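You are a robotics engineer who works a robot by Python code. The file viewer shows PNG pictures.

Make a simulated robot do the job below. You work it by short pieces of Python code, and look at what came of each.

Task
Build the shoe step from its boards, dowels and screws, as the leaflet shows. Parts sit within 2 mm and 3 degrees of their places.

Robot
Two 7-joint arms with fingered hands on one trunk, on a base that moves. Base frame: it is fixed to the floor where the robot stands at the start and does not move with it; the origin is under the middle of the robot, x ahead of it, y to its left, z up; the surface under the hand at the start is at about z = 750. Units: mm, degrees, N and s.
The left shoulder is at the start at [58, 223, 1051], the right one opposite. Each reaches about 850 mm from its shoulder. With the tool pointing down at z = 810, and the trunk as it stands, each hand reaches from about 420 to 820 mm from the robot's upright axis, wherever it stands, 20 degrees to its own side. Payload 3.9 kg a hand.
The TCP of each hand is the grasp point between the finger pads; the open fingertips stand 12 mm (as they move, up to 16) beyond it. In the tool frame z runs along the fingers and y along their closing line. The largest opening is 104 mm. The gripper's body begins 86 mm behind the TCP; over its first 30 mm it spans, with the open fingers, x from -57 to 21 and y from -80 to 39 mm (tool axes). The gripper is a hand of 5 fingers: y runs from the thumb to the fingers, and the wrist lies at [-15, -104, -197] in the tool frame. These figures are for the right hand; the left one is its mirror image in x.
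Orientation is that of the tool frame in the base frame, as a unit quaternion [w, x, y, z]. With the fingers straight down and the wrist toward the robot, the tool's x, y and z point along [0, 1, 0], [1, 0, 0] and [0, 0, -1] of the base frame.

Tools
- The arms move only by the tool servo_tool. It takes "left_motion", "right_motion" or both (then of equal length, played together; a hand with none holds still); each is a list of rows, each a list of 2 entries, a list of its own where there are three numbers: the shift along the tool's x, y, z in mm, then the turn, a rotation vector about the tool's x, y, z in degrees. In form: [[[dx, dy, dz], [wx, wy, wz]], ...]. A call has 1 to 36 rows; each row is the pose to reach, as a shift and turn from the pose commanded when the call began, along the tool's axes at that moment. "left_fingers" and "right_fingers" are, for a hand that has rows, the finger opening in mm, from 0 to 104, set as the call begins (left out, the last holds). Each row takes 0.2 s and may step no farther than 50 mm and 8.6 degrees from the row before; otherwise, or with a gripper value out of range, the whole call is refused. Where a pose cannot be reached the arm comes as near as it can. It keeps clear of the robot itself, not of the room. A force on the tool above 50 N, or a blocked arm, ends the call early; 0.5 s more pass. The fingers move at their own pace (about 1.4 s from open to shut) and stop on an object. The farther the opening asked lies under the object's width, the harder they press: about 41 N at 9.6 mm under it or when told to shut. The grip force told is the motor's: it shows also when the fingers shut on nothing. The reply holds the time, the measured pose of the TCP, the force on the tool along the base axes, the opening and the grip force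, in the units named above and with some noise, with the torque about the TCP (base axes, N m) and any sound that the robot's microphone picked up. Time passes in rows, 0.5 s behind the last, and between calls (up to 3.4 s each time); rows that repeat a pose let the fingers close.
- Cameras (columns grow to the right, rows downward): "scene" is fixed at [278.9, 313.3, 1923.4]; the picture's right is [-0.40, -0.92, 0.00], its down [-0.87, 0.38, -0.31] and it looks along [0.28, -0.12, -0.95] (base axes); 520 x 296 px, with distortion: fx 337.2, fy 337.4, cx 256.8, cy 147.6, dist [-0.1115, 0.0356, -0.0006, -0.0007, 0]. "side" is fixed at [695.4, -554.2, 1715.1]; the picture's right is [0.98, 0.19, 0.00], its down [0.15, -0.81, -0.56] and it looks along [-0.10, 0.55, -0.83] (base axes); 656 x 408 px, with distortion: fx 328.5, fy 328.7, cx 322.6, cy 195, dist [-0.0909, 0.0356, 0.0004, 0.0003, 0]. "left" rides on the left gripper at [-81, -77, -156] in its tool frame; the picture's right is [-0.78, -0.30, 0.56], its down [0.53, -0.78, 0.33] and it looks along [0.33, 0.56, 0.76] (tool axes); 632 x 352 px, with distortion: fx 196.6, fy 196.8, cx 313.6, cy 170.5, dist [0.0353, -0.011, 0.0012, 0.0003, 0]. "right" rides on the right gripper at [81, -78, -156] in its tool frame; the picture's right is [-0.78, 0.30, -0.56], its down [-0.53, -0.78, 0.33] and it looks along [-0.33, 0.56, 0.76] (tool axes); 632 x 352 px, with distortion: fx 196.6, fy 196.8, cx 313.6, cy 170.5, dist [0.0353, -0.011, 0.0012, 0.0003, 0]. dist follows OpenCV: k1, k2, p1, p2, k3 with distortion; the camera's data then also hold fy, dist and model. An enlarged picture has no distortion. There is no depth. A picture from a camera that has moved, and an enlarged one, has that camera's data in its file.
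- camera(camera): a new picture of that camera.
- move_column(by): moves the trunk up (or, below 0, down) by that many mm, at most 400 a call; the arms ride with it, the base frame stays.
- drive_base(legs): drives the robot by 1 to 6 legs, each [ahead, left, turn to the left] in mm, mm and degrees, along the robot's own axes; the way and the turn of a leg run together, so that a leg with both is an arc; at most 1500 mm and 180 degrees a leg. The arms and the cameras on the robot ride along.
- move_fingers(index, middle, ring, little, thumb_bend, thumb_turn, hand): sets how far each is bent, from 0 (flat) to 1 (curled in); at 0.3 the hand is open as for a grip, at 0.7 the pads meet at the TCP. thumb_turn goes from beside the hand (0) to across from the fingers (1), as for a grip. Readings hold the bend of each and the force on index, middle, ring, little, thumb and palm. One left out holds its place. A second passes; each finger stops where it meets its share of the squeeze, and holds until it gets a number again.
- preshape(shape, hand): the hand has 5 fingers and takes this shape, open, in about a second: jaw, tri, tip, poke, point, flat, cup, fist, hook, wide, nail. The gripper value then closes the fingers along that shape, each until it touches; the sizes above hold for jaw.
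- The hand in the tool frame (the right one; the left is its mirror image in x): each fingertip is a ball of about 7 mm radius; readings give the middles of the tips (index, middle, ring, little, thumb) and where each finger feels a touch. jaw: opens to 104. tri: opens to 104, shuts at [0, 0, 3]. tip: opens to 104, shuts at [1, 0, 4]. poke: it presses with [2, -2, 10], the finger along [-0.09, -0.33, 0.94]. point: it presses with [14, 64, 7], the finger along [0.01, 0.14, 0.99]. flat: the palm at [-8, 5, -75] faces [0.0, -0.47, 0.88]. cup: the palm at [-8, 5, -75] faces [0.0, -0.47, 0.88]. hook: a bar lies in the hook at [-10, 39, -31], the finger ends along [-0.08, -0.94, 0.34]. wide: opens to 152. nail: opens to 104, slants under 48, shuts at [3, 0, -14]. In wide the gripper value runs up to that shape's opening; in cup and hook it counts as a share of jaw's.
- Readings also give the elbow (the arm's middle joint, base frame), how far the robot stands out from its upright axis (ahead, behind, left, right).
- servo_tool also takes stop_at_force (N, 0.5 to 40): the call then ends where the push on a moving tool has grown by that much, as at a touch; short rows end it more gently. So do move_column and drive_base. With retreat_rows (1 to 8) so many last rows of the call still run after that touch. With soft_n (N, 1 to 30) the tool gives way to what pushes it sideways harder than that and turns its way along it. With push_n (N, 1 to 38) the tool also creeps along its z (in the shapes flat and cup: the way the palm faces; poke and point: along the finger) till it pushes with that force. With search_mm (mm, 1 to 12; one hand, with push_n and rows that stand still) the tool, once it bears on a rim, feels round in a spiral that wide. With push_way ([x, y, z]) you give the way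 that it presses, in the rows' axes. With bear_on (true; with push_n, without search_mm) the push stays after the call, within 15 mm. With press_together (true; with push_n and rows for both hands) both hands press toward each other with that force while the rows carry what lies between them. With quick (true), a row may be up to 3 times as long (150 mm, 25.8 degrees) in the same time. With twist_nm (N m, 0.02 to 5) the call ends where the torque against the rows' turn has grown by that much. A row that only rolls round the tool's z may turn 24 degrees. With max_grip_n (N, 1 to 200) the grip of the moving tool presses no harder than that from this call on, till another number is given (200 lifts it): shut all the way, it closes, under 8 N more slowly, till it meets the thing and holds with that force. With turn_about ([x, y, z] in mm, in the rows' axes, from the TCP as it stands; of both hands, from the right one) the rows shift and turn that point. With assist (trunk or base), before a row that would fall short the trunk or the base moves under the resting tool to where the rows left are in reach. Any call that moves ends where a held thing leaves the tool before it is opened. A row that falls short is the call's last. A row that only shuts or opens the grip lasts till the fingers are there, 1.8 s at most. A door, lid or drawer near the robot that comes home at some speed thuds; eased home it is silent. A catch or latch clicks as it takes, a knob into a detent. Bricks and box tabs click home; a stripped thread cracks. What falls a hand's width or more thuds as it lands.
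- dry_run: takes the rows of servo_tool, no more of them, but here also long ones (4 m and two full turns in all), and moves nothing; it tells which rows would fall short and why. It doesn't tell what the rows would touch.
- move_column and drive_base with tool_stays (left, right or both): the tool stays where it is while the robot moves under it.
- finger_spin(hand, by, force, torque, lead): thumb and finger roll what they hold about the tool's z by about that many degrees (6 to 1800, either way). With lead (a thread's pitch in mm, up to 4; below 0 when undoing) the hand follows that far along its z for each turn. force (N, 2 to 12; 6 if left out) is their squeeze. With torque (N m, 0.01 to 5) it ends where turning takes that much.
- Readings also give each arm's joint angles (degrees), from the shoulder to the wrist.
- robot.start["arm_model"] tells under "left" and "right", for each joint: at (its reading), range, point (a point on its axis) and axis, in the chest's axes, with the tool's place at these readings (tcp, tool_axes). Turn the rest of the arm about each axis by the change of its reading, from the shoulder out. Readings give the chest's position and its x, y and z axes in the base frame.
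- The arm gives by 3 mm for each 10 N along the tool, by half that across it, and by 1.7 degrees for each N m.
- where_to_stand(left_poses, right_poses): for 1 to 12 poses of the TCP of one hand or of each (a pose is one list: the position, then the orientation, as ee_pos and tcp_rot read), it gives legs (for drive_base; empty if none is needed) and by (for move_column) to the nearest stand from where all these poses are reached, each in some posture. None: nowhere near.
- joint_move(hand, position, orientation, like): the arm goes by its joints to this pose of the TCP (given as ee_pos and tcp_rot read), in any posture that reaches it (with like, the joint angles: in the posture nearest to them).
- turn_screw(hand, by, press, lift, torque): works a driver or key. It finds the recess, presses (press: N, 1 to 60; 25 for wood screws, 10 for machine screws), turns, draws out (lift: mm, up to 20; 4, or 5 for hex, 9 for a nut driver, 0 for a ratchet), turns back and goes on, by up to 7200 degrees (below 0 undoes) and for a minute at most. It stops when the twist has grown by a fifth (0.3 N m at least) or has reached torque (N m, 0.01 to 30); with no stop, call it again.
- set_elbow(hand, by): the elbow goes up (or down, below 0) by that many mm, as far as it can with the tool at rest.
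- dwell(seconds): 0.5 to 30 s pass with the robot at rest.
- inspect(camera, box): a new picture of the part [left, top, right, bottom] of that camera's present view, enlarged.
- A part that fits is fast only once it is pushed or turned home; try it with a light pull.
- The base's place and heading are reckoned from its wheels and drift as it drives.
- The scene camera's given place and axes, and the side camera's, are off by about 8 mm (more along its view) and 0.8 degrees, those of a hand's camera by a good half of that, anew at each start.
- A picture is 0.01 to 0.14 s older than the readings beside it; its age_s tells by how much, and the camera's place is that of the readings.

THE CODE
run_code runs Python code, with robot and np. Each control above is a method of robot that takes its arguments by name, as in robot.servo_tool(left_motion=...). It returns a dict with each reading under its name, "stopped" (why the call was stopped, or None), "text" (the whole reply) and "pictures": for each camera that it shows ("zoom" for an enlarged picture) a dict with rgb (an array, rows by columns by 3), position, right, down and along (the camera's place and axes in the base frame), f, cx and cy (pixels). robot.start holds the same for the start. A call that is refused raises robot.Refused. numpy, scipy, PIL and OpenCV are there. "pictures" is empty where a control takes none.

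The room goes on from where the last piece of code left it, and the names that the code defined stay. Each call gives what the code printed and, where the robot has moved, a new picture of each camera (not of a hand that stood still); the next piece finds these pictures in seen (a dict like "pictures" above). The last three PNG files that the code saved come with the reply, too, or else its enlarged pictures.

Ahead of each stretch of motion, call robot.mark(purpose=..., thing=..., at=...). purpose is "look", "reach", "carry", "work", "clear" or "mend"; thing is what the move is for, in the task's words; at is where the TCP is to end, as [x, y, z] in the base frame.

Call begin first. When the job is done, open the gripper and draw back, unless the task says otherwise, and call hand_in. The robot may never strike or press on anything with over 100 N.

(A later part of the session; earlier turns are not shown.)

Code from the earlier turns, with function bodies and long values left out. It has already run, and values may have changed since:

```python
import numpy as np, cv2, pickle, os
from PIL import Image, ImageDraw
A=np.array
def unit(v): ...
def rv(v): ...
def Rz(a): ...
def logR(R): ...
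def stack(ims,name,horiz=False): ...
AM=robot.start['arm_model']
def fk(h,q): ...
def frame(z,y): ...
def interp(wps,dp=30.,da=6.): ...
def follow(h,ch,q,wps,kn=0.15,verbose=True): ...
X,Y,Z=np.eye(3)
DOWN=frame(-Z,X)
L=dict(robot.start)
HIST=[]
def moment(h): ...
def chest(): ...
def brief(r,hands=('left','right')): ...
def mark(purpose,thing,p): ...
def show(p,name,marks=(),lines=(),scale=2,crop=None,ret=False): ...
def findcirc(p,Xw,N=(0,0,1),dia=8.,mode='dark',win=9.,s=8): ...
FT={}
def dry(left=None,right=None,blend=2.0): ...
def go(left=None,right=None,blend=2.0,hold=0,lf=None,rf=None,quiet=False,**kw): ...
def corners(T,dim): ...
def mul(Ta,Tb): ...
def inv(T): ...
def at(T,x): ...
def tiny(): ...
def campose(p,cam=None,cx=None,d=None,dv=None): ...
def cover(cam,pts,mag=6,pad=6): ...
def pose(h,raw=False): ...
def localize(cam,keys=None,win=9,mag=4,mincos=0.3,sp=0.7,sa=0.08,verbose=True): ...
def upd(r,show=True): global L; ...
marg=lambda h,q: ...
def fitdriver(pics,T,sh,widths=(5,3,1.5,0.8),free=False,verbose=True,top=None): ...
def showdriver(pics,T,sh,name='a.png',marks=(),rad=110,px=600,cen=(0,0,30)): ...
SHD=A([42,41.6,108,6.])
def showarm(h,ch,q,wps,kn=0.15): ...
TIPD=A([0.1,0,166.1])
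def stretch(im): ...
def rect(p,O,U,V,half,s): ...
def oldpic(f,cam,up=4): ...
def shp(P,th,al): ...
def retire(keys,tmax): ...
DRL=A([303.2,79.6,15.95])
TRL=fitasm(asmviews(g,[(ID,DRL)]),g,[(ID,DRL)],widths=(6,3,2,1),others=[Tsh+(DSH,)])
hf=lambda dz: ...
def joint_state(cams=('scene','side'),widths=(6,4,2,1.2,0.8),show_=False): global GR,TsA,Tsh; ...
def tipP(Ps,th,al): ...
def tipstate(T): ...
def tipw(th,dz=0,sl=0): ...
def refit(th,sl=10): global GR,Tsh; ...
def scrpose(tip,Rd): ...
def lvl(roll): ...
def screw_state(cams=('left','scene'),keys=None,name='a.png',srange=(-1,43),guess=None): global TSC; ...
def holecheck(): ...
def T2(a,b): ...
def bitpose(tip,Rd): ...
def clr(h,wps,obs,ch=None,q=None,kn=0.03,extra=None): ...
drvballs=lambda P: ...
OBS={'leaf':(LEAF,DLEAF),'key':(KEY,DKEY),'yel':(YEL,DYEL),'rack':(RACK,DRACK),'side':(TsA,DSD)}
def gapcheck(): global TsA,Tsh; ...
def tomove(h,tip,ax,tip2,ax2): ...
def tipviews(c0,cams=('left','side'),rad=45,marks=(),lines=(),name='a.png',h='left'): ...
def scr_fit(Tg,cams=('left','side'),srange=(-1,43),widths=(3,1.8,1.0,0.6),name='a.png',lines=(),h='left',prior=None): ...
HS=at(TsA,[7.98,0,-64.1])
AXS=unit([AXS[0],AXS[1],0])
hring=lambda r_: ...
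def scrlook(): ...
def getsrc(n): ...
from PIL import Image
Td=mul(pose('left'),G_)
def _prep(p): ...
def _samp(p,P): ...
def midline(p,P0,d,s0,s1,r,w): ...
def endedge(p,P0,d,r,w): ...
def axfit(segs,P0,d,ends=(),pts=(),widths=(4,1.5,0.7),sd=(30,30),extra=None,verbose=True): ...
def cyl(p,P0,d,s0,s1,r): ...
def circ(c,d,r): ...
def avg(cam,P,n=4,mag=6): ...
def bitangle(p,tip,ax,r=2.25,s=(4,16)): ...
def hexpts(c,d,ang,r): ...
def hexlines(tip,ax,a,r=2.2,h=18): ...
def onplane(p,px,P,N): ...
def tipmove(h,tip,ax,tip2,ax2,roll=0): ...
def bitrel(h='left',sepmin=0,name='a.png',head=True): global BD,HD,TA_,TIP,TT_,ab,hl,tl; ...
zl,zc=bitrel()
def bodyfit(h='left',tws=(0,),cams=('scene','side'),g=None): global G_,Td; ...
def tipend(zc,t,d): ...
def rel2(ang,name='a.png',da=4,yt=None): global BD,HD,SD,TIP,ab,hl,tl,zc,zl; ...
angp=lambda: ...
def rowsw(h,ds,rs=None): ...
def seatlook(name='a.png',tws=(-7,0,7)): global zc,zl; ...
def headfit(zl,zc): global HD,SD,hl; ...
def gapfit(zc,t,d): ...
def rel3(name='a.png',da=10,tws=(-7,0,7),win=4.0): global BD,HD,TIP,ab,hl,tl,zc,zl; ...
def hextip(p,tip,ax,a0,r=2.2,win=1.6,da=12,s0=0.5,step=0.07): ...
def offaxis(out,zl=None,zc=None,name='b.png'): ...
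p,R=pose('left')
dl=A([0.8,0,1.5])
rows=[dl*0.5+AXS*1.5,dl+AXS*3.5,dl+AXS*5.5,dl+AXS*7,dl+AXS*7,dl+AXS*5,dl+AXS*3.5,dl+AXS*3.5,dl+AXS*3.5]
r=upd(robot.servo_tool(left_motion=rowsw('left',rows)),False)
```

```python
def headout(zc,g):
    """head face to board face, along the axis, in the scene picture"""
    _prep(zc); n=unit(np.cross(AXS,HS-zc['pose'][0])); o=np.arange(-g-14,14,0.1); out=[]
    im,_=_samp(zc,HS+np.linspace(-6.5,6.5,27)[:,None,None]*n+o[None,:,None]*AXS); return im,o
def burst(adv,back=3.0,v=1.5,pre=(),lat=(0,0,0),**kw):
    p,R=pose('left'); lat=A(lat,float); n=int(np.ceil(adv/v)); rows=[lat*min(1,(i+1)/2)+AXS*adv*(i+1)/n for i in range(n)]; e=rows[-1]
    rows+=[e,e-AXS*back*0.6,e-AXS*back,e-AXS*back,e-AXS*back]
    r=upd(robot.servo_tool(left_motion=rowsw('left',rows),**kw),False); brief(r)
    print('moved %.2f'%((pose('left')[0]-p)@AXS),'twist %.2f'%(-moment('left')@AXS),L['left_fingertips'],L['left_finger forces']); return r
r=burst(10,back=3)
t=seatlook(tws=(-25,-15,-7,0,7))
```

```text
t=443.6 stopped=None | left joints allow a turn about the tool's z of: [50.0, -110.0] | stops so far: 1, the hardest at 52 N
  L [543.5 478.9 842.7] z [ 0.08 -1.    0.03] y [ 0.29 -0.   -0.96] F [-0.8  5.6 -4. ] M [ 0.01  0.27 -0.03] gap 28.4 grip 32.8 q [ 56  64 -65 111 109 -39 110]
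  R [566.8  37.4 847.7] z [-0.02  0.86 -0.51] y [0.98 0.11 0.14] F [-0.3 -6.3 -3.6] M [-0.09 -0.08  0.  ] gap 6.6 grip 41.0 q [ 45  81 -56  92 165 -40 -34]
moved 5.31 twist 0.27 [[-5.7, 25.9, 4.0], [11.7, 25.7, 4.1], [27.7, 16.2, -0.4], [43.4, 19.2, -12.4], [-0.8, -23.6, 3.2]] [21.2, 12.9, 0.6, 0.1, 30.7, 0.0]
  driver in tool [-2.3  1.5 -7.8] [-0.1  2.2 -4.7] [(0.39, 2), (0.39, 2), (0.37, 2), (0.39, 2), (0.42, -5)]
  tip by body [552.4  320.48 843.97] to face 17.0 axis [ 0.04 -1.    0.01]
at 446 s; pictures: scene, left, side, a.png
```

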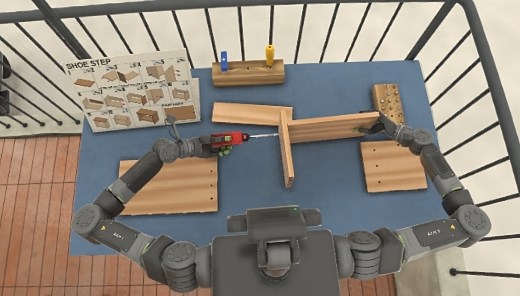

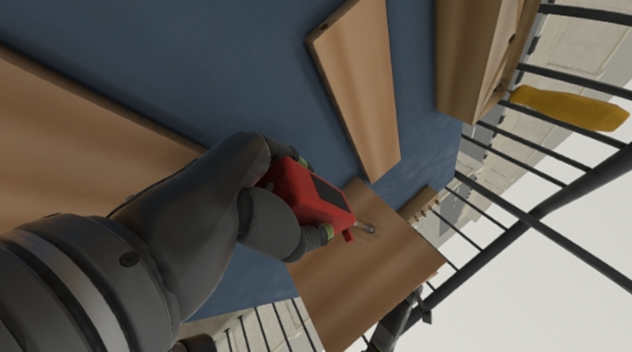

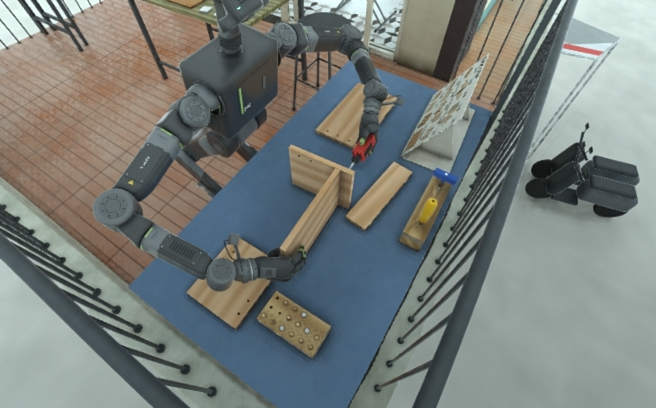

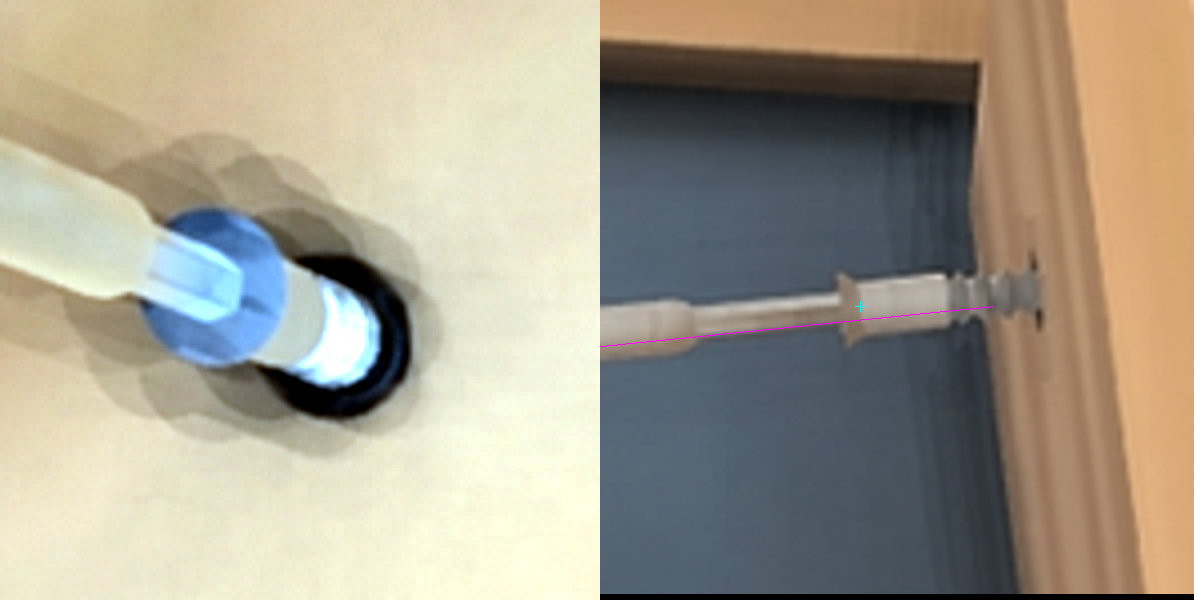

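```python
r=burst(14,back=3,v=1.1,max_grip_n=200)
t=seatlook(tws=(-25,-15,-7,0,7))
```

```text
t=451.5 stopped=None | left joints allow a turn about the tool's z of: [360.0, -110.0] | stops so far: 1, the hardest at 52 N
  L [545.6 470.2 841.4] z [ 0.08 -1.    0.02] y [ 0.28  0.   -0.96] F [-1.   5.8 -2.7] M [-0.04  0.57 -0.03] gap 28.4 grip 41.1 q [ 57  62 -65 112 107 -39 112]
  R [567.5  35.9 850.2] z [-0.02  0.86 -0.51] y [0.98 0.11 0.14] F [ 1.1 -9.  -3.3] M [-0.05 -0.06  0.06] gap 6.9 grip 41.5 q [ 45  81 -56  92 165 -40 -34]
moved 8.85 twist 0.58 [[-4.1, 26.7, 3.6], [12.2, 23.8, 3.5], [27.8, 16.2, 0.4], [43.4, 19.2, -12.4], [-6.6, -23.1, 2.3]] [28.4, 14.2, 4.0, 0.0, 39.9, 0.0]
  driver in tool [-2.6  1.1 -6.6] [  0.3   2.7 -15.9] [(0.4, -16), (0.39, -16), (0.4, -16), (0.39, -16), (0.39, -16)]
  tip by body [553.54 310.51 844.25] to face 7.0 axis [ 0.04 -1.    0.02]
at 453 s; pictures: scene, left, side, a.png
```

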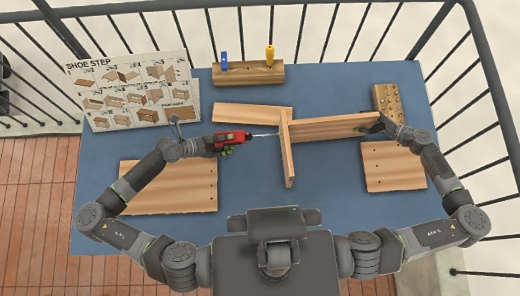

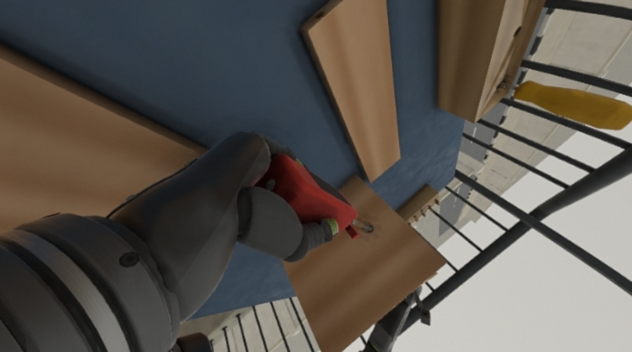

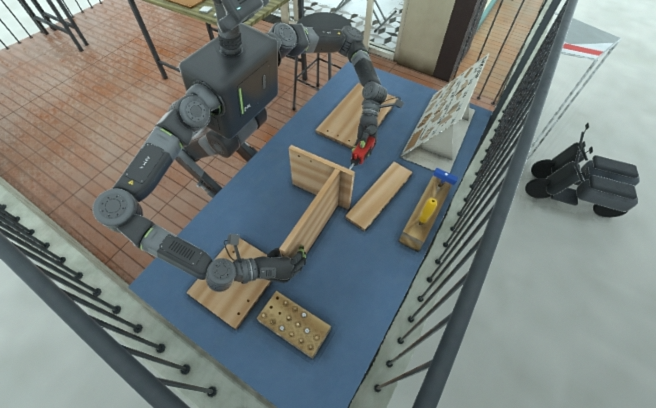

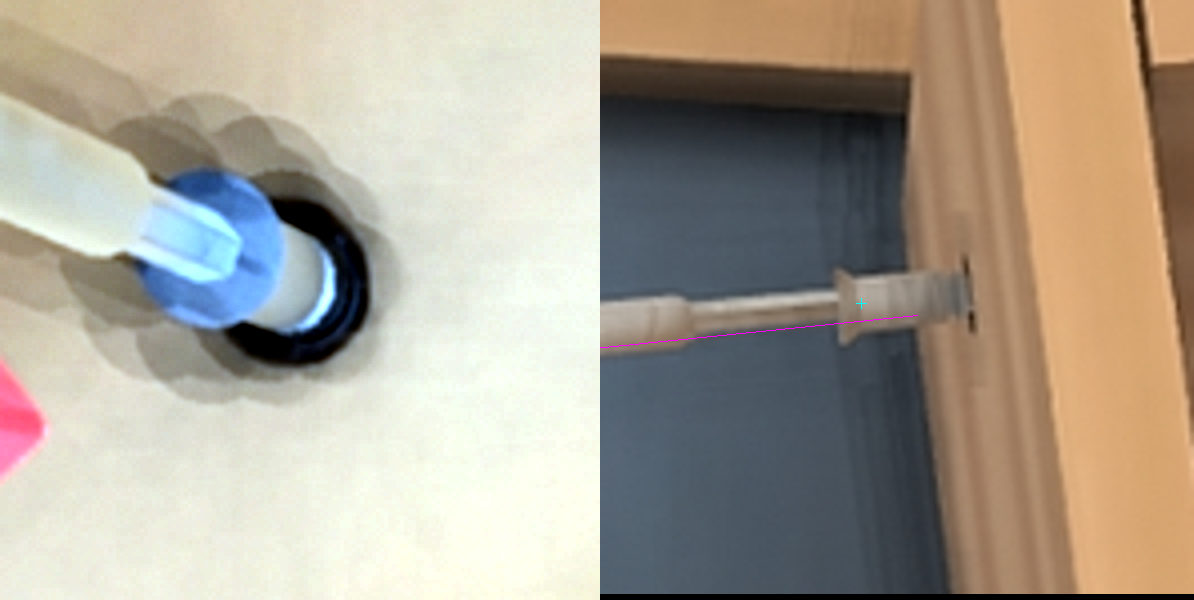

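```python
def gridview(cam,h,x0,name=None,scale=6,rad=75,cen=(0,-10,-45),n=4):
    P=pose(h); c=at(P,[x0,cen[1],cen[2]]); z=avg(cam,c,n); s=5; half=rad*1.3
    im=Image.fromarray(rect(z,c,P[1][:,1],P[1][:,2],half,s)); d=ImageDraw.Draw(im)
    for k in range(-140,141,20):
        u=(k-cen[1]+half)*s; v=(k-cen[2]+half)*s
        for j in range(-140,141,20):
            w=(j-cen[2]+half)*s; d.line([(u-4,w),(u+4,w)],fill='yellow'); d.line([(u,w-4),(u,w+4)],fill='yellow')
        d.text((u+2,2),str(k),fill='white'); d.text((2,v+2),str(k),fill='white')
    return im
im1=gridview('scene','right',6)
stack([stretch(im1)],'a.png',True); print(L['right_fingertips'],L['right_bend'])
seen_b={}
for h_ in HIST:
    for h in ('left','right'):
        if h+'_bend' in h_:
            b=h_[h+'_bend']; ft=h_[h+'_fingertips']; key=(h_[h+'_shape'],round(b[1],1),round(b[4],1),round(b[5],1))
            if key not in seen_b: seen_b[key]=1; print(h,h_[h+'_shape'],b,np.round(ft).astype(int).tolist())
```

```text
[[7.6, 10.9, 4.1], [-10.2, 8.3, 2.2], [-26.8, 6.3, 0.6], [-42.8, 8.3, -12.0], [0.7, -13.7, 2.3]] [0.67, 0.69, 0.7, 0.7, 0.64, 1.0]
left jaw [0.3, 0.3, 0.3, 0.3, 0.3, 0.97] [[-6, 58, 3], [12, 59, 4], [28, 60, 0], [44, 57, -19], [0, -59, 3]]
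left fingers [0.3, 0.3, 0.3, 0.3, 0.11, 0.45] [[-6, 58, 3], [12, 59, 4], [28, 60, 0], [44, 57, -19], [-77, -68, -34]]
left fingers [0.3, 0.3, 0.3, 0.3, 0.0, 0.23] [[-6, 58, 3], [12, 59, 4], [28, 60, 0], [44, 56, -19], [-99, -59, -63]]
left jaw [0.49, 0.48, 0.49, 0.48, 0.48, 1.0] [[-5, 35, 4], [10, 35, 4], [27, 35, 0], [42, 38, -12], [0, -36, 3]]
left jaw [0.66, 0.66, 0.66, 0.68, 0.66, 1.0] [[-7, 13, 4], [10, 12, 4], [28, 13, 0], [43, 12, -12], [0, -12, 2]]
left jaw [0.7, 0.68, 0.66, 0.67, 0.64, 1.0] [[-6, 7, 3], [12, 10, 3], [28, 11, 2], [42, 12, -12], [6, -16, 3]]
left jaw [0.62, 0.62, 0.63, 0.63, 0.62, 1.0] [[-6, 18, 3], [12, 17, 3], [28, 16, 0], [42, 19, -12], [0, -18, 3]]
right tip [0.3, 0.92, 0.94, 0.93, 0.3, 0.97] [[0, 58, 3], [-9, -3, -46], [-25, -8, -53], [-36, -10, -57], [1, -59, 2]]
right tip [0.63, 0.93, 0.95, 0.96, 0.64, 1.0] [[0, 15, 4], [-9, -4, -47], [-25, -6, -55], [-36, -8, -62], [-1, -18, 2]]
right tip [0.68, 0.95, 0.97, 0.98, 0.68, 1.0] [[1, 7, 4], [-8, -5, -50], [-24, -6, -59], [-37, -8, -64], [-1, -9, 3]]
right tip [0.75, 1.0, 1.0, 1.0, 0.73, 1.0] [[4, -8, -2], [-9, -2, -59], [-24, -4, -67], [-36, -5, -71], [-6, 3, -3]]
right poke [0.6, 0.91, 0.92, 0.92, 0.0, 0.07] [[0, 13, 6], [-8, -4, -44], [-25, -8, -50], [-39, -9, -57], [36, 40, -31]]
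right poke [0.73, 0.93, 0.95, 0.96, 1.0, 0.86] [[5, -8, -1], [-9, -4, -47], [-26, -7, -54], [-38, -9, -62], [16, 9, -38]]
right poke [0.71, 0.93, 0.95, 0.96, 1.0, 1.0] [[2, 1, 3], [-9, -4, -47], [-26, -7, -54], [-38, -9, -62], [6, -4, -41]]
left jaw [0.42, 0.41, 0.41, 0.42, 0.42, 0.99] [[-6, 44, 4], [11, 44, 5], [28, 45, 0], [43, 46, -14], [0, -45, 3]]
left jaw [0.56, 0.54, 0.63, 0.63, 0.58, 1.0] [[-11, 24, 5], [10, 27, 5], [28, 16, 0], [43, 19, -12], [2, -24, 2]]
right jaw [0.62, 0.7, 0.71, 0.71, 0.69, 0.92] [[5, 16, 4], [-11, 8, 3], [-27, 4, -1], [-42, 9, -13], [20, -2, -1]]
left nail [0.31, 0.9, 0.92, 0.93, 0.34, 0.99] [[0, 58, 2], [10, -4, -42], [25, -7, -51], [36, -8, -57], [0, -60, 1]]
left nail [0.73, 0.93, 0.95, 0.96, 0.5, 1.0] [[-3, 16, -14], [8, -5, -47], [25, -7, -54], [36, -8, -60], [-3, -16, -14]]
left nail [0.76, 0.99, 1.0, 1.0, 0.5, 1.0] [[-4, 6, -14], [9, -3, -56], [24, -6, -62], [36, -7, -67], [-3, -11, -17]]
at 453 s; pictures: a.png
```

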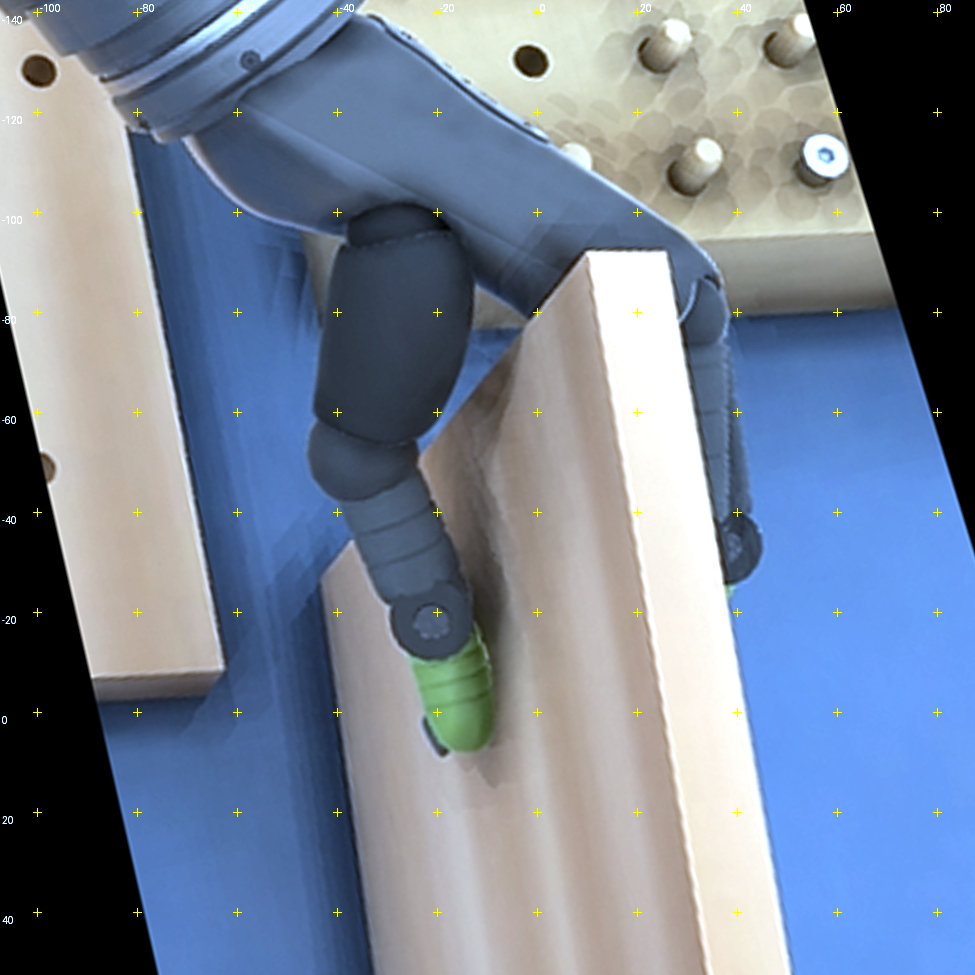

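```python
print(getsrc('ik')); print(getsrc('follow')); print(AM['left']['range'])
def multi_ik(h,p,R,ch=None,n=40,seed=0):
    pc,Rc=ch or chest(); rg=A(AM[h]['range']); rs=np.random.RandomState(seed); out=[]
    for i in range(n):
        q=rg[:,0]+(rg[:,1]-rg[:,0])*rs.uniform(0.15,0.85,7)
        w,log=follow(h,(pc,Rc),q,[(pc+Rc@fk(h,q)[0],Rc@fk(h,q)[1])]+[(p,R)]*3,0.15,verbose=False); q=log[-1]; f=fk(h,q)
        if np.linalg.norm(pc+Rc@f[0]-p)+np.linalg.norm(logR(Rc@f[1]@R.T))<1 and all(np.abs(q-o).max()>20 for o in out): out.append(q)
    out.sort(key=lambda q:-marg(h,q))
    for q in out[:5]: pts=fk(h,q)[2]; print('   ',q.round().astype(int),'marg',round(marg(h,q)),'elbow',(pc+Rc@pts[3]).round(),'wrist',(pc+Rc@pts[5]).round())
    return out
for yaw in (0,-15,15):
    Rp=Rz(yaw)@frame(X,-Y); print('yaw',yaw); multi_ik('left',A([836,397,918.])-Rp@A([0,3,-45.]),Rp,n=16)
```

```text
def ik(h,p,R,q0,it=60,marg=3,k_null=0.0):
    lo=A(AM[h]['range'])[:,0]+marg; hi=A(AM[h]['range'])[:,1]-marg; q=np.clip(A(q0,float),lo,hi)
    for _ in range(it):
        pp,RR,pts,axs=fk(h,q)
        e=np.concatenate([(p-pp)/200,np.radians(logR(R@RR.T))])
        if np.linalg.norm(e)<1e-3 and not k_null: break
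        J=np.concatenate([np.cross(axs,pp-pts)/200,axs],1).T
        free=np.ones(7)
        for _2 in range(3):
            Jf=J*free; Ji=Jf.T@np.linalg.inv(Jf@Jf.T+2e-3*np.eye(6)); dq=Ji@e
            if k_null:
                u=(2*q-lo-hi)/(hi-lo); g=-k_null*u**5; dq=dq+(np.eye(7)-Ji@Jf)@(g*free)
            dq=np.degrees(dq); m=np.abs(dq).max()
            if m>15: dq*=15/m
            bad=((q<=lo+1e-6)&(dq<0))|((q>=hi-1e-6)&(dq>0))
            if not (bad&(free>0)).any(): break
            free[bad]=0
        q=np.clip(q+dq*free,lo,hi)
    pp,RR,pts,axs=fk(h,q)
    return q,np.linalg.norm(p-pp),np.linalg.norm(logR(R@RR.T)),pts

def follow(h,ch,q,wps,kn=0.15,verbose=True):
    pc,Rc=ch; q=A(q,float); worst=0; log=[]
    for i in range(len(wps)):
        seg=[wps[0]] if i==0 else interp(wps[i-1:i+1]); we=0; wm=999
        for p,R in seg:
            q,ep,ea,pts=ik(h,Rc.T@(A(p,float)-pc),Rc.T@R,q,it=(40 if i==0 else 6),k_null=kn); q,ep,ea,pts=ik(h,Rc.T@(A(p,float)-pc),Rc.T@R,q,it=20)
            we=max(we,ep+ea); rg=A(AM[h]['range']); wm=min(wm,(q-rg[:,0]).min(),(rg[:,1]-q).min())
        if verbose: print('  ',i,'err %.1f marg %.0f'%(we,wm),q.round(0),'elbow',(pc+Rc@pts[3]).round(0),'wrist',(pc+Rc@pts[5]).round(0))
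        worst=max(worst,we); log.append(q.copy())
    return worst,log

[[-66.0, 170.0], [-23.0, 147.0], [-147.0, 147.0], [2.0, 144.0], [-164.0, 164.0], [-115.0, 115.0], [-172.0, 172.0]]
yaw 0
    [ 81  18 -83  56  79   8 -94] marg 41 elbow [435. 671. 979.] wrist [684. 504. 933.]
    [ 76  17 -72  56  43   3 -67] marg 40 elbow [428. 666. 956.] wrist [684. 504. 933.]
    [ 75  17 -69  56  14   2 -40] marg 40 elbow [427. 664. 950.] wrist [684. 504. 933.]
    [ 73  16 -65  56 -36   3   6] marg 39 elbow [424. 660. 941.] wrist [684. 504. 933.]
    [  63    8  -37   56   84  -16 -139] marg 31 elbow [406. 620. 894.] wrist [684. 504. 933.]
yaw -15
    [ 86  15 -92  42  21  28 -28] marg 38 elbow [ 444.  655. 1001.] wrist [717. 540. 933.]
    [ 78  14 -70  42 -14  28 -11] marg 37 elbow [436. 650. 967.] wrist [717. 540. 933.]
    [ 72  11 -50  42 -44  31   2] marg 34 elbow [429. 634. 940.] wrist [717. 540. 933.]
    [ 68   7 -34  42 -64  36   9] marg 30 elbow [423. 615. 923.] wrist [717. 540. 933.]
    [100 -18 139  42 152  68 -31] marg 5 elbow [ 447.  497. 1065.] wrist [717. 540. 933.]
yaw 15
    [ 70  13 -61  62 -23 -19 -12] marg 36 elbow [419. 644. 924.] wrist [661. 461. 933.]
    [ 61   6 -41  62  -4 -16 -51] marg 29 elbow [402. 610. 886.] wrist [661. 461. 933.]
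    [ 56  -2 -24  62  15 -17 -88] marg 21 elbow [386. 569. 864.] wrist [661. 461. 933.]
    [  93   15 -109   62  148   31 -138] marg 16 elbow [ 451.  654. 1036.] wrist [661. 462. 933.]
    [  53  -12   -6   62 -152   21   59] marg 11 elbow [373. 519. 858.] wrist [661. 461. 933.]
at 453 s; pictures: none, as the robot has not moved
```

```python
p,R=pose('left'); R2=rv(-AXS*10)@R
G_=(A([-1.5,0.5,-6.7]),rv([0,2.5,-8])); Ph=bitpose(A([835.3,399.5,835]),Rz(2)@DOWN)
Rm=rv(0.5*logR(Ph[1]@R2.T))@R2
wps=[(p-AXS*4,R2,2.5,4),(p-AXS*14,R2,5),(p-AXS*80+[0,0,14],R2,30),(A([610,590,985.]),Rm),(A([770,430,1002.]),Ph[1]),(Ph[0],Ph[1],22)]
print([w[0].round() for w in wps]); clr('left',wps[:-1],OBS,extra=drvballs); dry(left=wps,blend=1.0)
mark('mend','electric driver back to its rack, to grip it anew',Ph[0]-[0,0,78])
r=go(left=wps,blend=1.0,hold=2,max_grip_n=26)
print(L['left_fingertips'],L['left_finger forces'])
localize('left',keys=['K','YM','RH'],mincos=0.1,sp=1.0)
pics=bodyfit(tws=(-8,0,8),cams=('side','left')); t=at(Td,TIPD); print(t.round(1),Td[1].round(3))
zl=avg('left',t,2); zd=avg('side',t,2)
stack([show(z,None,lines=[cyl(z,t,-Td[1][:,2],0,22,2.15),cyl(z,t,-Td[1][:,2],24,85,3.5),circ(FT['RH'],Z,5)],crop=(t,90),scale=3) for z in (zl,zd)],'a.png',True)
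```

```text
[array([545., 474., 841.]), array([545., 484., 841.]), array([541., 550., 855.]), array([610., 590., 985.]), array([ 770.,  430., 1002.]), array([835., 401., 994.])]
  err 0.0 marg 25 {'leaf': 58, 'key': 49, 'yel': 81, 'rack': 28, 'side': 7} rail 146 end [106  16 -78  60  68 -75  40]
rows 28 every row is in reach
left fingertips at the last pose, as now bent (base frame): [[941.0, 54.0, 999.0], [945.0, 68.0, 998.0], [945.0, 87.0, 1001.0], [955.0, 99.0, 1013.0], [895.0, 74.0, 999.0]]
t=459.5 stopped=None | left joints allow a turn about the tool's z of: [20.0, -20.0] | stops so far: 1, the hardest at 52 N
  L [ 830.1  395.9 1003. ] z [ 0.02 -0.04 -1.  ] y [ 0.99 -0.11  0.03] F [ 0.1 -0.3 -3.4] M [0.01 0.   0.02] gap 29.5 grip 26.2 q [106  -4 -71  24  65 -68  22]
[[-6.4, 25.1, 3.4], [11.4, 24.8, 5.0], [27.8, 18.0, 0.5], [43.4, 19.2, -12.4], [-1.4, -25.9, 3.0]] [14.1, 10.7, 1.2, 0.1, 25.4, 0.0]
  loc left ['YM'] dv [-0.62 -0.35  0.24  0.01 -0.02 -0.  ] rms 0.00 max 0.01
  driver in tool [ 0.6  1.1 -5.5] [ 0.2  1.6 -1.9] [(0.24, -2), (0.24, -2), (0.24, -2)]
[835.3 394.  842.7] [[ 0.08  1.    0.02]
 [ 1.   -0.08 -0.02]
 [-0.02  0.02 -1.  ]]
at 460 s; pictures: scene, right, left, side, a.png
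```

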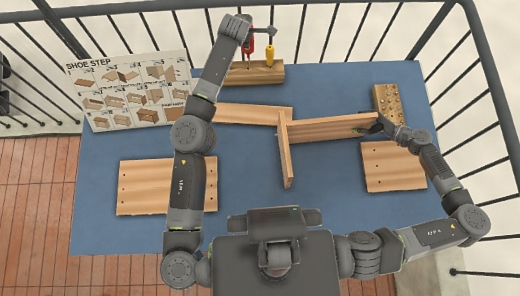

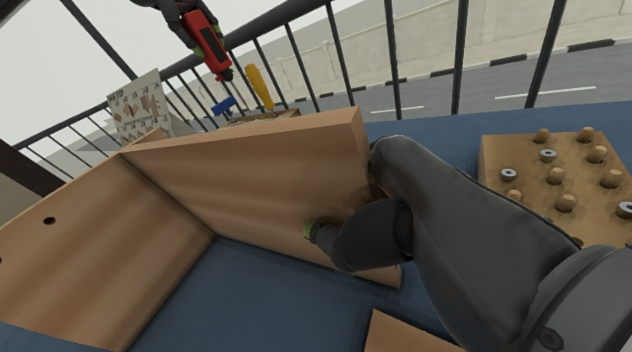

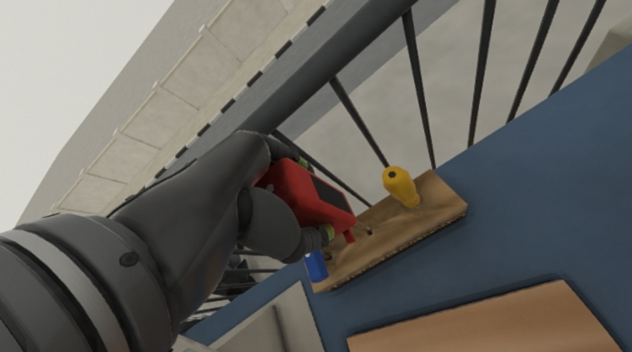

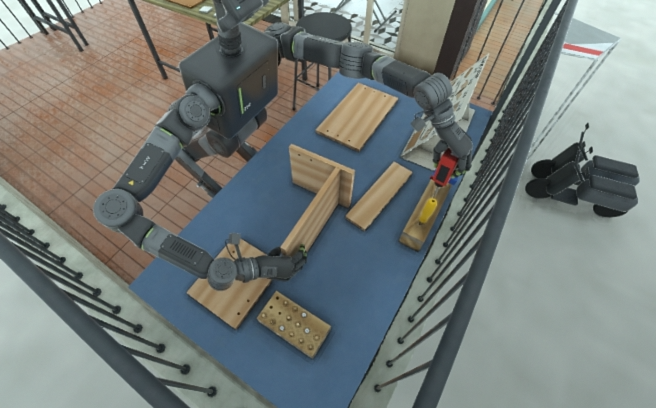

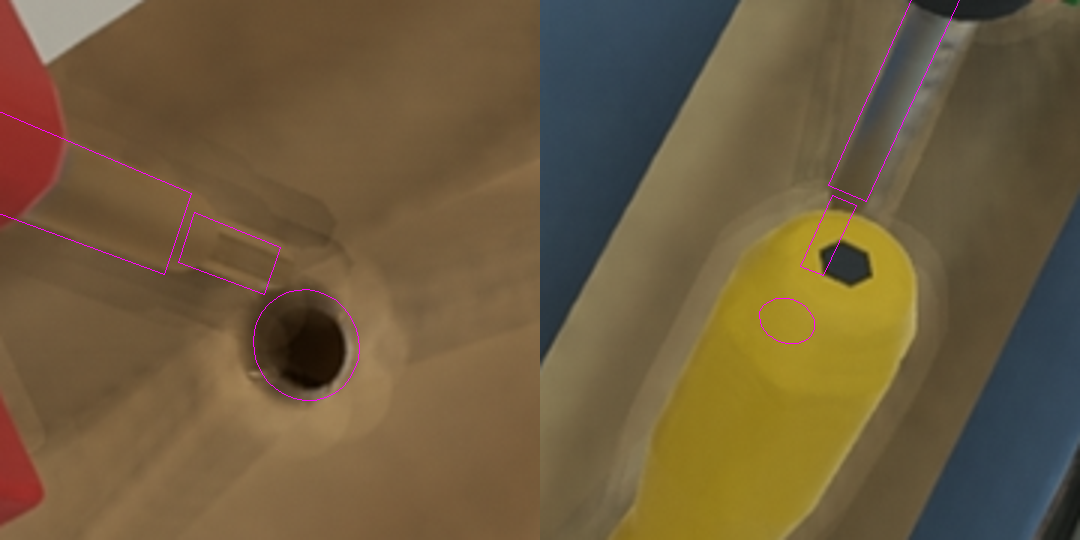

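```python
fo=findcirc(zl,FT['RH'],N=Z,dia=10,mode='dark',win=10); print(fo)
zc=avg('scene',t+[0,0,30],3)
TIP,BD=axfit([(zc,45,62,3.5),(zc,62,80,3.5),(zd,30,45,3.5),(zd,45,62,3.5),(zd,62,78,3.5),(zl,8,18,2.1),(zl,30,50,3.45)],t,-Td[1][:,2],widths=(4,1.5,0.8),sd=(4,1.0))
tl,ab=hextip(zl,t,Td[1][:,2],30,win=3,da=30); print(tl,ab)
stack([stretch(show(zl,None,crop=(t,90),scale=3)),show(zl,None,lines=hexlines(tl,Td[1][:,2],ab)+[circ(fo[1],Z,5)],crop=(t,90),scale=3),show(zc,None,lines=[cyl(zc,TIP,BD,24,85,3.5),circ(FT['RH'],Z,5)],crop=(t+[0,0,20],90),scale=3),show(zd,None,lines=[cyl(zd,TIP,BD,24,85,3.5)],crop=(t+[0,0,40],90),scale=3)],'a.png',True)
```

```text
(array([324.05, 198.99]), array([836.23, 400.59, 818.5 ]), np.float64(9.914583333333328), 0.46467402167600225, 48.99981689453125)
  axis [835.76 393.37 842.77] [-0.03  0.03  1.  ] res [ 0.73 -0.8   0.1  -0.03 -0.06 -0.19  0.2 ] r [3.45 3.75 3.25 3.25 3.25 2.25 3.45]
[835.72 393.8  842.75] 52.0
at 460 s; pictures: none, as the robot has not moved
```

View /workdir/runs/start0/a.png

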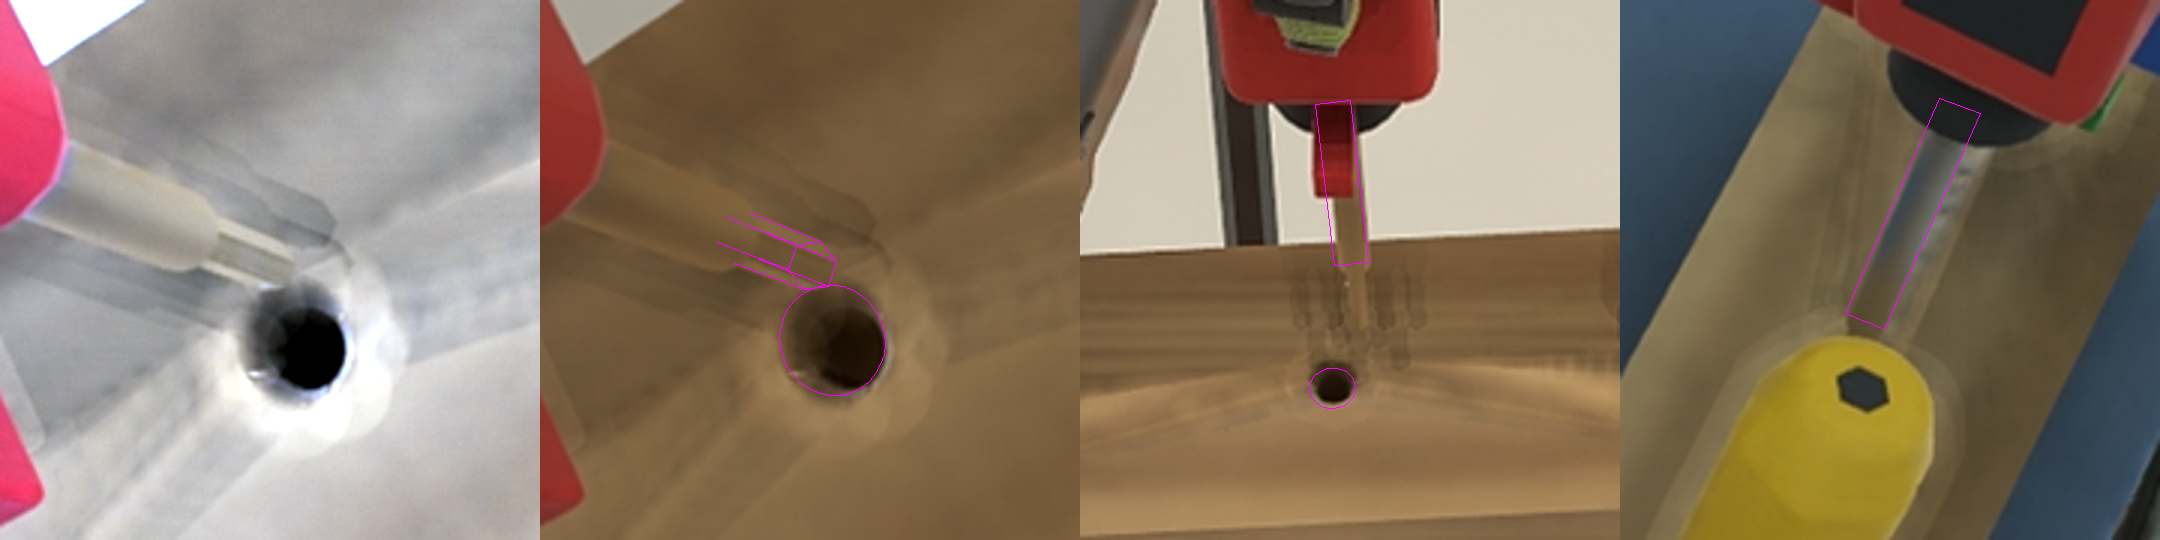

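```python
t0=A([836.0,393.6,842.7]); ax0=Td[1][:,2]
P1=tipmove('left',t0,ax0,A([835.5,400.0,832.]),-Z,-4); print(P1[0].round(1))
r=go(left=[(P1[0],P1[1],7,3),(P1[0]-[0,0,20],P1[1],5),(P1[0]-[0,0,79],P1[1],6)],blend=1.0,stop_at_force=5)
print(L['left_fingertips'],L['left_finger forces'])
localize('left',keys=['K','YM'],mincos=0.1,sp=1.0)
pics=bodyfit(tws=(-8,0,8),cams=('side','left')); print(Td[0].round(1),at(Td,TIPD).round(1),Td[1].round(3)); tiny()
```

```text
[833.7 399.6 992.7]
t=462.6 stopped=stopped in row 12 (left hand): the force on the tool changed by as much as was asked; the commanded pose now lies on the row's line, as far along as the tool got | left joints allow a turn about the tool's z of: [20.0, -10.0] | stops so far: 1, the hardest at 52 N | stopped in row 12 (left hand): the force on the tool changed by as much as was asked; the commanded pose now lies on the row's line, as far along as the tool got
  L [833.1 400.  953.3] z [-0.   -0.02 -1.  ] y [ 1.   -0.04 -0.  ] F [ 0.7 -0.5 -2.7] M [-0.01  0.01  0.04] gap 29.5 grip 25.8 q [102  -4 -73  25  61 -67  28]
[[-6.4, 25.1, 3.4], [11.4, 24.8, 5.0], [27.8, 18.0, 0.5], [43.4, 19.2, -12.4], [-1.4, -25.9, 3.0]] [14.6, 10.8, 1.3, 0.1, 25.7, 0.0]
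  loc left ['YM'] dv [ 0.29 -0.63 -0.15  0.01  0.01 -0.  ] rms 0.00 max 0.01
  driver in tool [ 0.4  0.8 -6.3] [ 0.1  1.5 -1.9] [(0.22, -2), (0.22, -2), (0.22, -2)]
[834.2 399.9 959.7] [833.9 400.3 793.6] [[ 0.  1. -0.]
 [ 1. -0.  0.]
 [ 0. -0. -1.]]
at 463 s; pictures: scene, left, side
```

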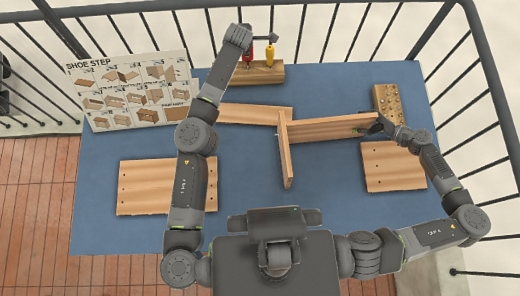

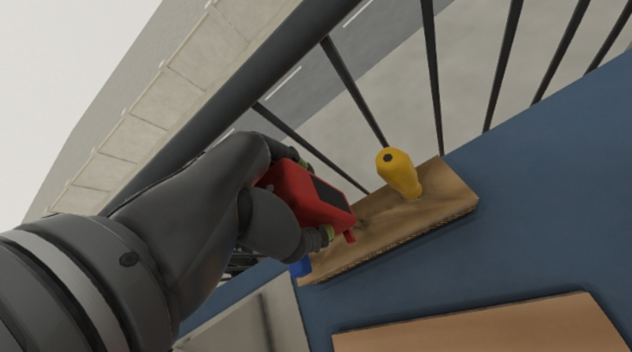

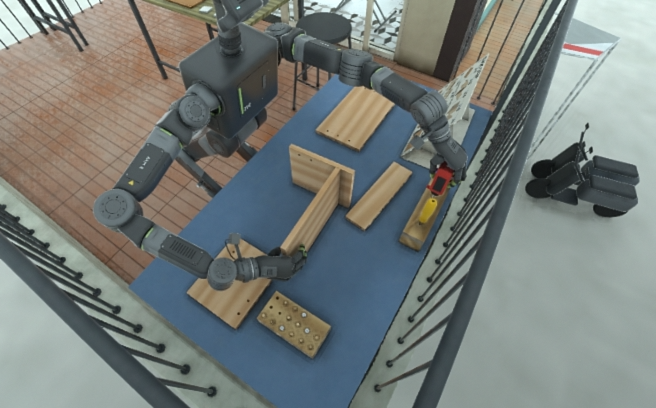

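```python
p,R=pose('left'); dl=A([1.4,0,0])
rows=[dl+[0,0,0.5]]+[dl-Z*s for s in (2,5,9,14,19,24,29,33,36,38.5)]
r=upd(robot.servo_tool(left_motion=rowsw('left',rows),stop_at_force=6),False); brief(r,['left'])
localize('left',keys=['K','YM'],mincos=0.1,sp=1.0)
pics=bodyfit(tws=(0,),cams=('side','left')); print(Td[0].round(1),at(Td,TIPD).round(1),Td[1].round(3)); tiny()
print(getsrc('armballs'))
```

```text
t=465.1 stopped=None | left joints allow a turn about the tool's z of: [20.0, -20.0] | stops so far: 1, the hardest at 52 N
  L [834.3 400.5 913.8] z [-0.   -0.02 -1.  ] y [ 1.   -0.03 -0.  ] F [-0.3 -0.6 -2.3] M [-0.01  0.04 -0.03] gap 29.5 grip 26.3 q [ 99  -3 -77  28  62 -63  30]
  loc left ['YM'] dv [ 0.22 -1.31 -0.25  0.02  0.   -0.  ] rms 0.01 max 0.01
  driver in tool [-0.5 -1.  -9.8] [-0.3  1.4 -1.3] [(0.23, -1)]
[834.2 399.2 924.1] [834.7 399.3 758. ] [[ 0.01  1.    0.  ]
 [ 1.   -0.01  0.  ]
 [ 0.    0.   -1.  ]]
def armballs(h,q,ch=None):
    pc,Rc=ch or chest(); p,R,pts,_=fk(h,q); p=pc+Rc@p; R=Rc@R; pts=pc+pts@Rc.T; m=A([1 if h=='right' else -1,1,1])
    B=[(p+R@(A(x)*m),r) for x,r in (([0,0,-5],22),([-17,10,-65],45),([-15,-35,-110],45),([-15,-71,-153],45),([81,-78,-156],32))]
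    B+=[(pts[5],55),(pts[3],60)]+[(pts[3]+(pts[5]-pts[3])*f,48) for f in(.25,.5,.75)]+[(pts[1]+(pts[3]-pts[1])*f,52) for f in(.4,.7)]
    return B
at 465 s; pictures: scene, left, side
```

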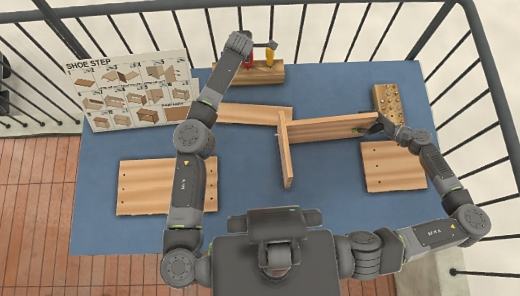

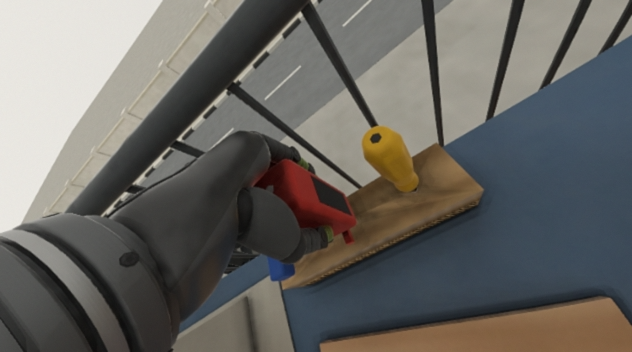

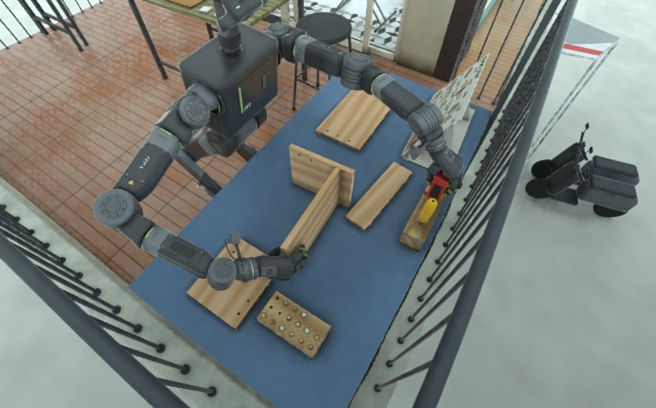

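```python
def handballs(h,gap):
    m=A([1 if h=='right' else -1,1,1]); g=gap/2+7; k=(gap-16)*0.3
    B=[([x,g,z],8) for x,z in ((6,4),(-11,4),(-28,0),(-43,-13))]+[([x,37+k,z],9) for x,z in ((6,-35),(-11,-35),(-28,-38),(-43,-45))]+[([0,-g,3],8),([0,-35-k,-52],12),([0,-21-(gap-16)*0.42,-20],10),([0,-28,-85],17)]+[([x,31,-79],10) for x in (10,-11,-28,-45)]
    return lambda P:[(at(P,A(c)*m),r) for c,r in B]
OBS2=dict(OBS,drv=((A([835.5,398,922.]),np.eye(3)),A([44,46,108.])),bar=((A([812,398,861.]),np.eye(3)),A([40,10,10.])),rail=(TRL,DRL))
p,R=pose('left'); Rp=frame(X,-Y); pre=A([768,401,920.])
Q=logR(Rp@R.T); Rk=lambda f:rv(Q*f)@R
wps=[(p+[0,0,2],R,1.2),(p+[0,0,30],R,16),(p+[-2,72,62],R,30),(A([765,478,992.]),Rk(0.12),35),(A([735,440,965.]),Rk(0.6)),(pre-[12,0,0],Rp),(pre,Rp,12)]
clr('left',wps[2:],OBS2,extra=handballs('left',62),q=A([103,5,-77,40,62,-68,35.]))
showarm('left',chest(),A([103,5,-77,40,62,-68,35.]),interp([w[:2] for w in wps[2:]],60,20)); dry(left=wps,blend=1.2)
```

```text
err 0.0 marg 30 {'leaf': 64, 'key': 47, 'yel': 46, 'rack': 80, 'side': 76, 'drv': 28, 'bar': 39, 'rail': 46} rail 79 end [ 81  33 -91  92 -37 -24  24]
   [799. 475. 984.] [102  18 -77  59  61 -72  34] marg 41 elbow [ 447.  668. 1101.] wrist [ 683.  492. 1174.] rail 118
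   [765. 478. 992.] [102  25 -78  75  57 -74  39] marg 41 elbow [ 435.  705. 1101.] wrist [ 636.  490. 1174.] rail 158
   [755. 465. 983.] [100  28 -82  88  44 -69  37] marg 46 elbow [ 429.  722. 1088.] wrist [ 594.  473. 1138.] rail 179
   [745. 453. 974.] [ 96  30 -83  98  28 -65  32] marg 46 elbow [ 422.  735. 1065.] wrist [ 558.  466. 1096.] rail 201
   [735. 440. 965.] [ 90  33 -83 105  13 -59  24] marg 39 elbow [ 412.  749. 1034.] wrist [ 531.  470. 1052.] rail 212
   [742. 427. 950.] [ 84  34 -83 104   0 -49  16] marg 40 elbow [ 404.  753. 1005.] wrist [ 532.  478. 1009.] rail 205
   [749. 414. 935.] [ 78  34 -82 101 -13 -36  10] marg 43 elbow [395. 755. 979.] wrist [542. 491. 969.] rail 216
   [756. 401. 920.] [ 72  34 -79  95 -27 -22   6] marg 49 elbow [385. 753. 953.] wrist [559. 505. 935.] rail 209
   [768. 401. 920.] [ 72  33 -78  92 -27 -20   5] marg 52 elbow [389. 747. 952.] wrist [571. 505. 935.] rail 197
  worst 0.0
rows 25 every row is in reach
left fingertips at the last pose, as now bent (base frame): [[856.0, 72.0, 913.0], [856.0, 72.0, 930.0], [855.0, 81.0, 948.0], [843.0, 83.0, 963.0], [874.0, 119.0, 920.0]]
at 465 s; pictures: scene, side
```

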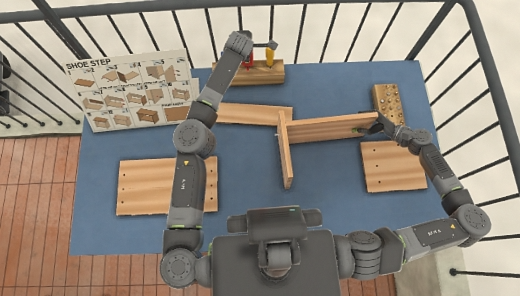

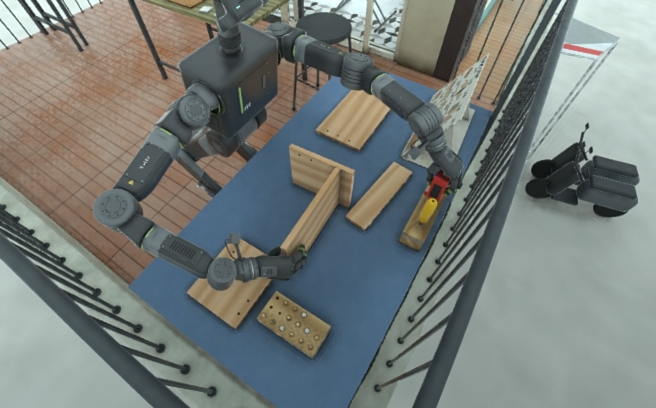

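```python
mark('reach','electric driver, crosswise in the palm',[880,401,920])
r=go(left=wps,blend=1.2,hold=1,lf=62,max_grip_n=200)
localize('left',keys=['K','YM','RH'],mincos=0.1,sp=1.0)
Tg=(A([835.5,398,922.]),DOWN.copy()); pics=[cover(c,list(corners(Tg,SHD[:3]+6)),5 if c=='left' else 6,pad=8) for c in ('side','scene')]
Td=fitdriver(pics,Tg,SHD,widths=(4,3,1.5,0.8)); e=mul(inv(pose('left')),Td); print('driver in tool',e[0].round(1),e[1].round(3),L['left_fingertips'])
showdriver(pics+[cover('left',list(corners(Td,SHD[:3]+6)),4,pad=8)],Td,SHD,rad=110,px=500)
```

```text
t=471.5 stopped=None | left joints allow a turn about the tool's z of: [220.0, -200.0] | stops so far: 1, the hardest at 52 N
  L [766.8 401.5 919. ] z [ 1. -0.  0.] y [-0. -1. -0.] F [ 0.4  0.6 -0.5] M [0.02 0.01 0.04] gap 62.3 grip 0.0 q [ 86  34 -97  92 -40 -26  32]
no features
driver [836.1  397.82 922.14] z [-0.01  0.02 -1.  ] y [ 1.   -0.02 -0.01] sd [0.02 0.03 0.05 0.05 0.03 0.09] [('side', 197, 155), ('scene', 213, 147)] 
driver in tool [ 2.9  3.7 69.3] [[ 0.01 -0.01 -1.  ]
 [-1.    0.02 -0.02]
 [ 0.02  1.   -0.01]] [[-5.3, 38.0, 4.0], [10.4, 37.9, 3.6], [27.9, 37.8, 1.3], [42.4, 40.0, -12.6], [0.0, -39.8, 2.1]]
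at 471 s; pictures: scene, left, side, a.png
```

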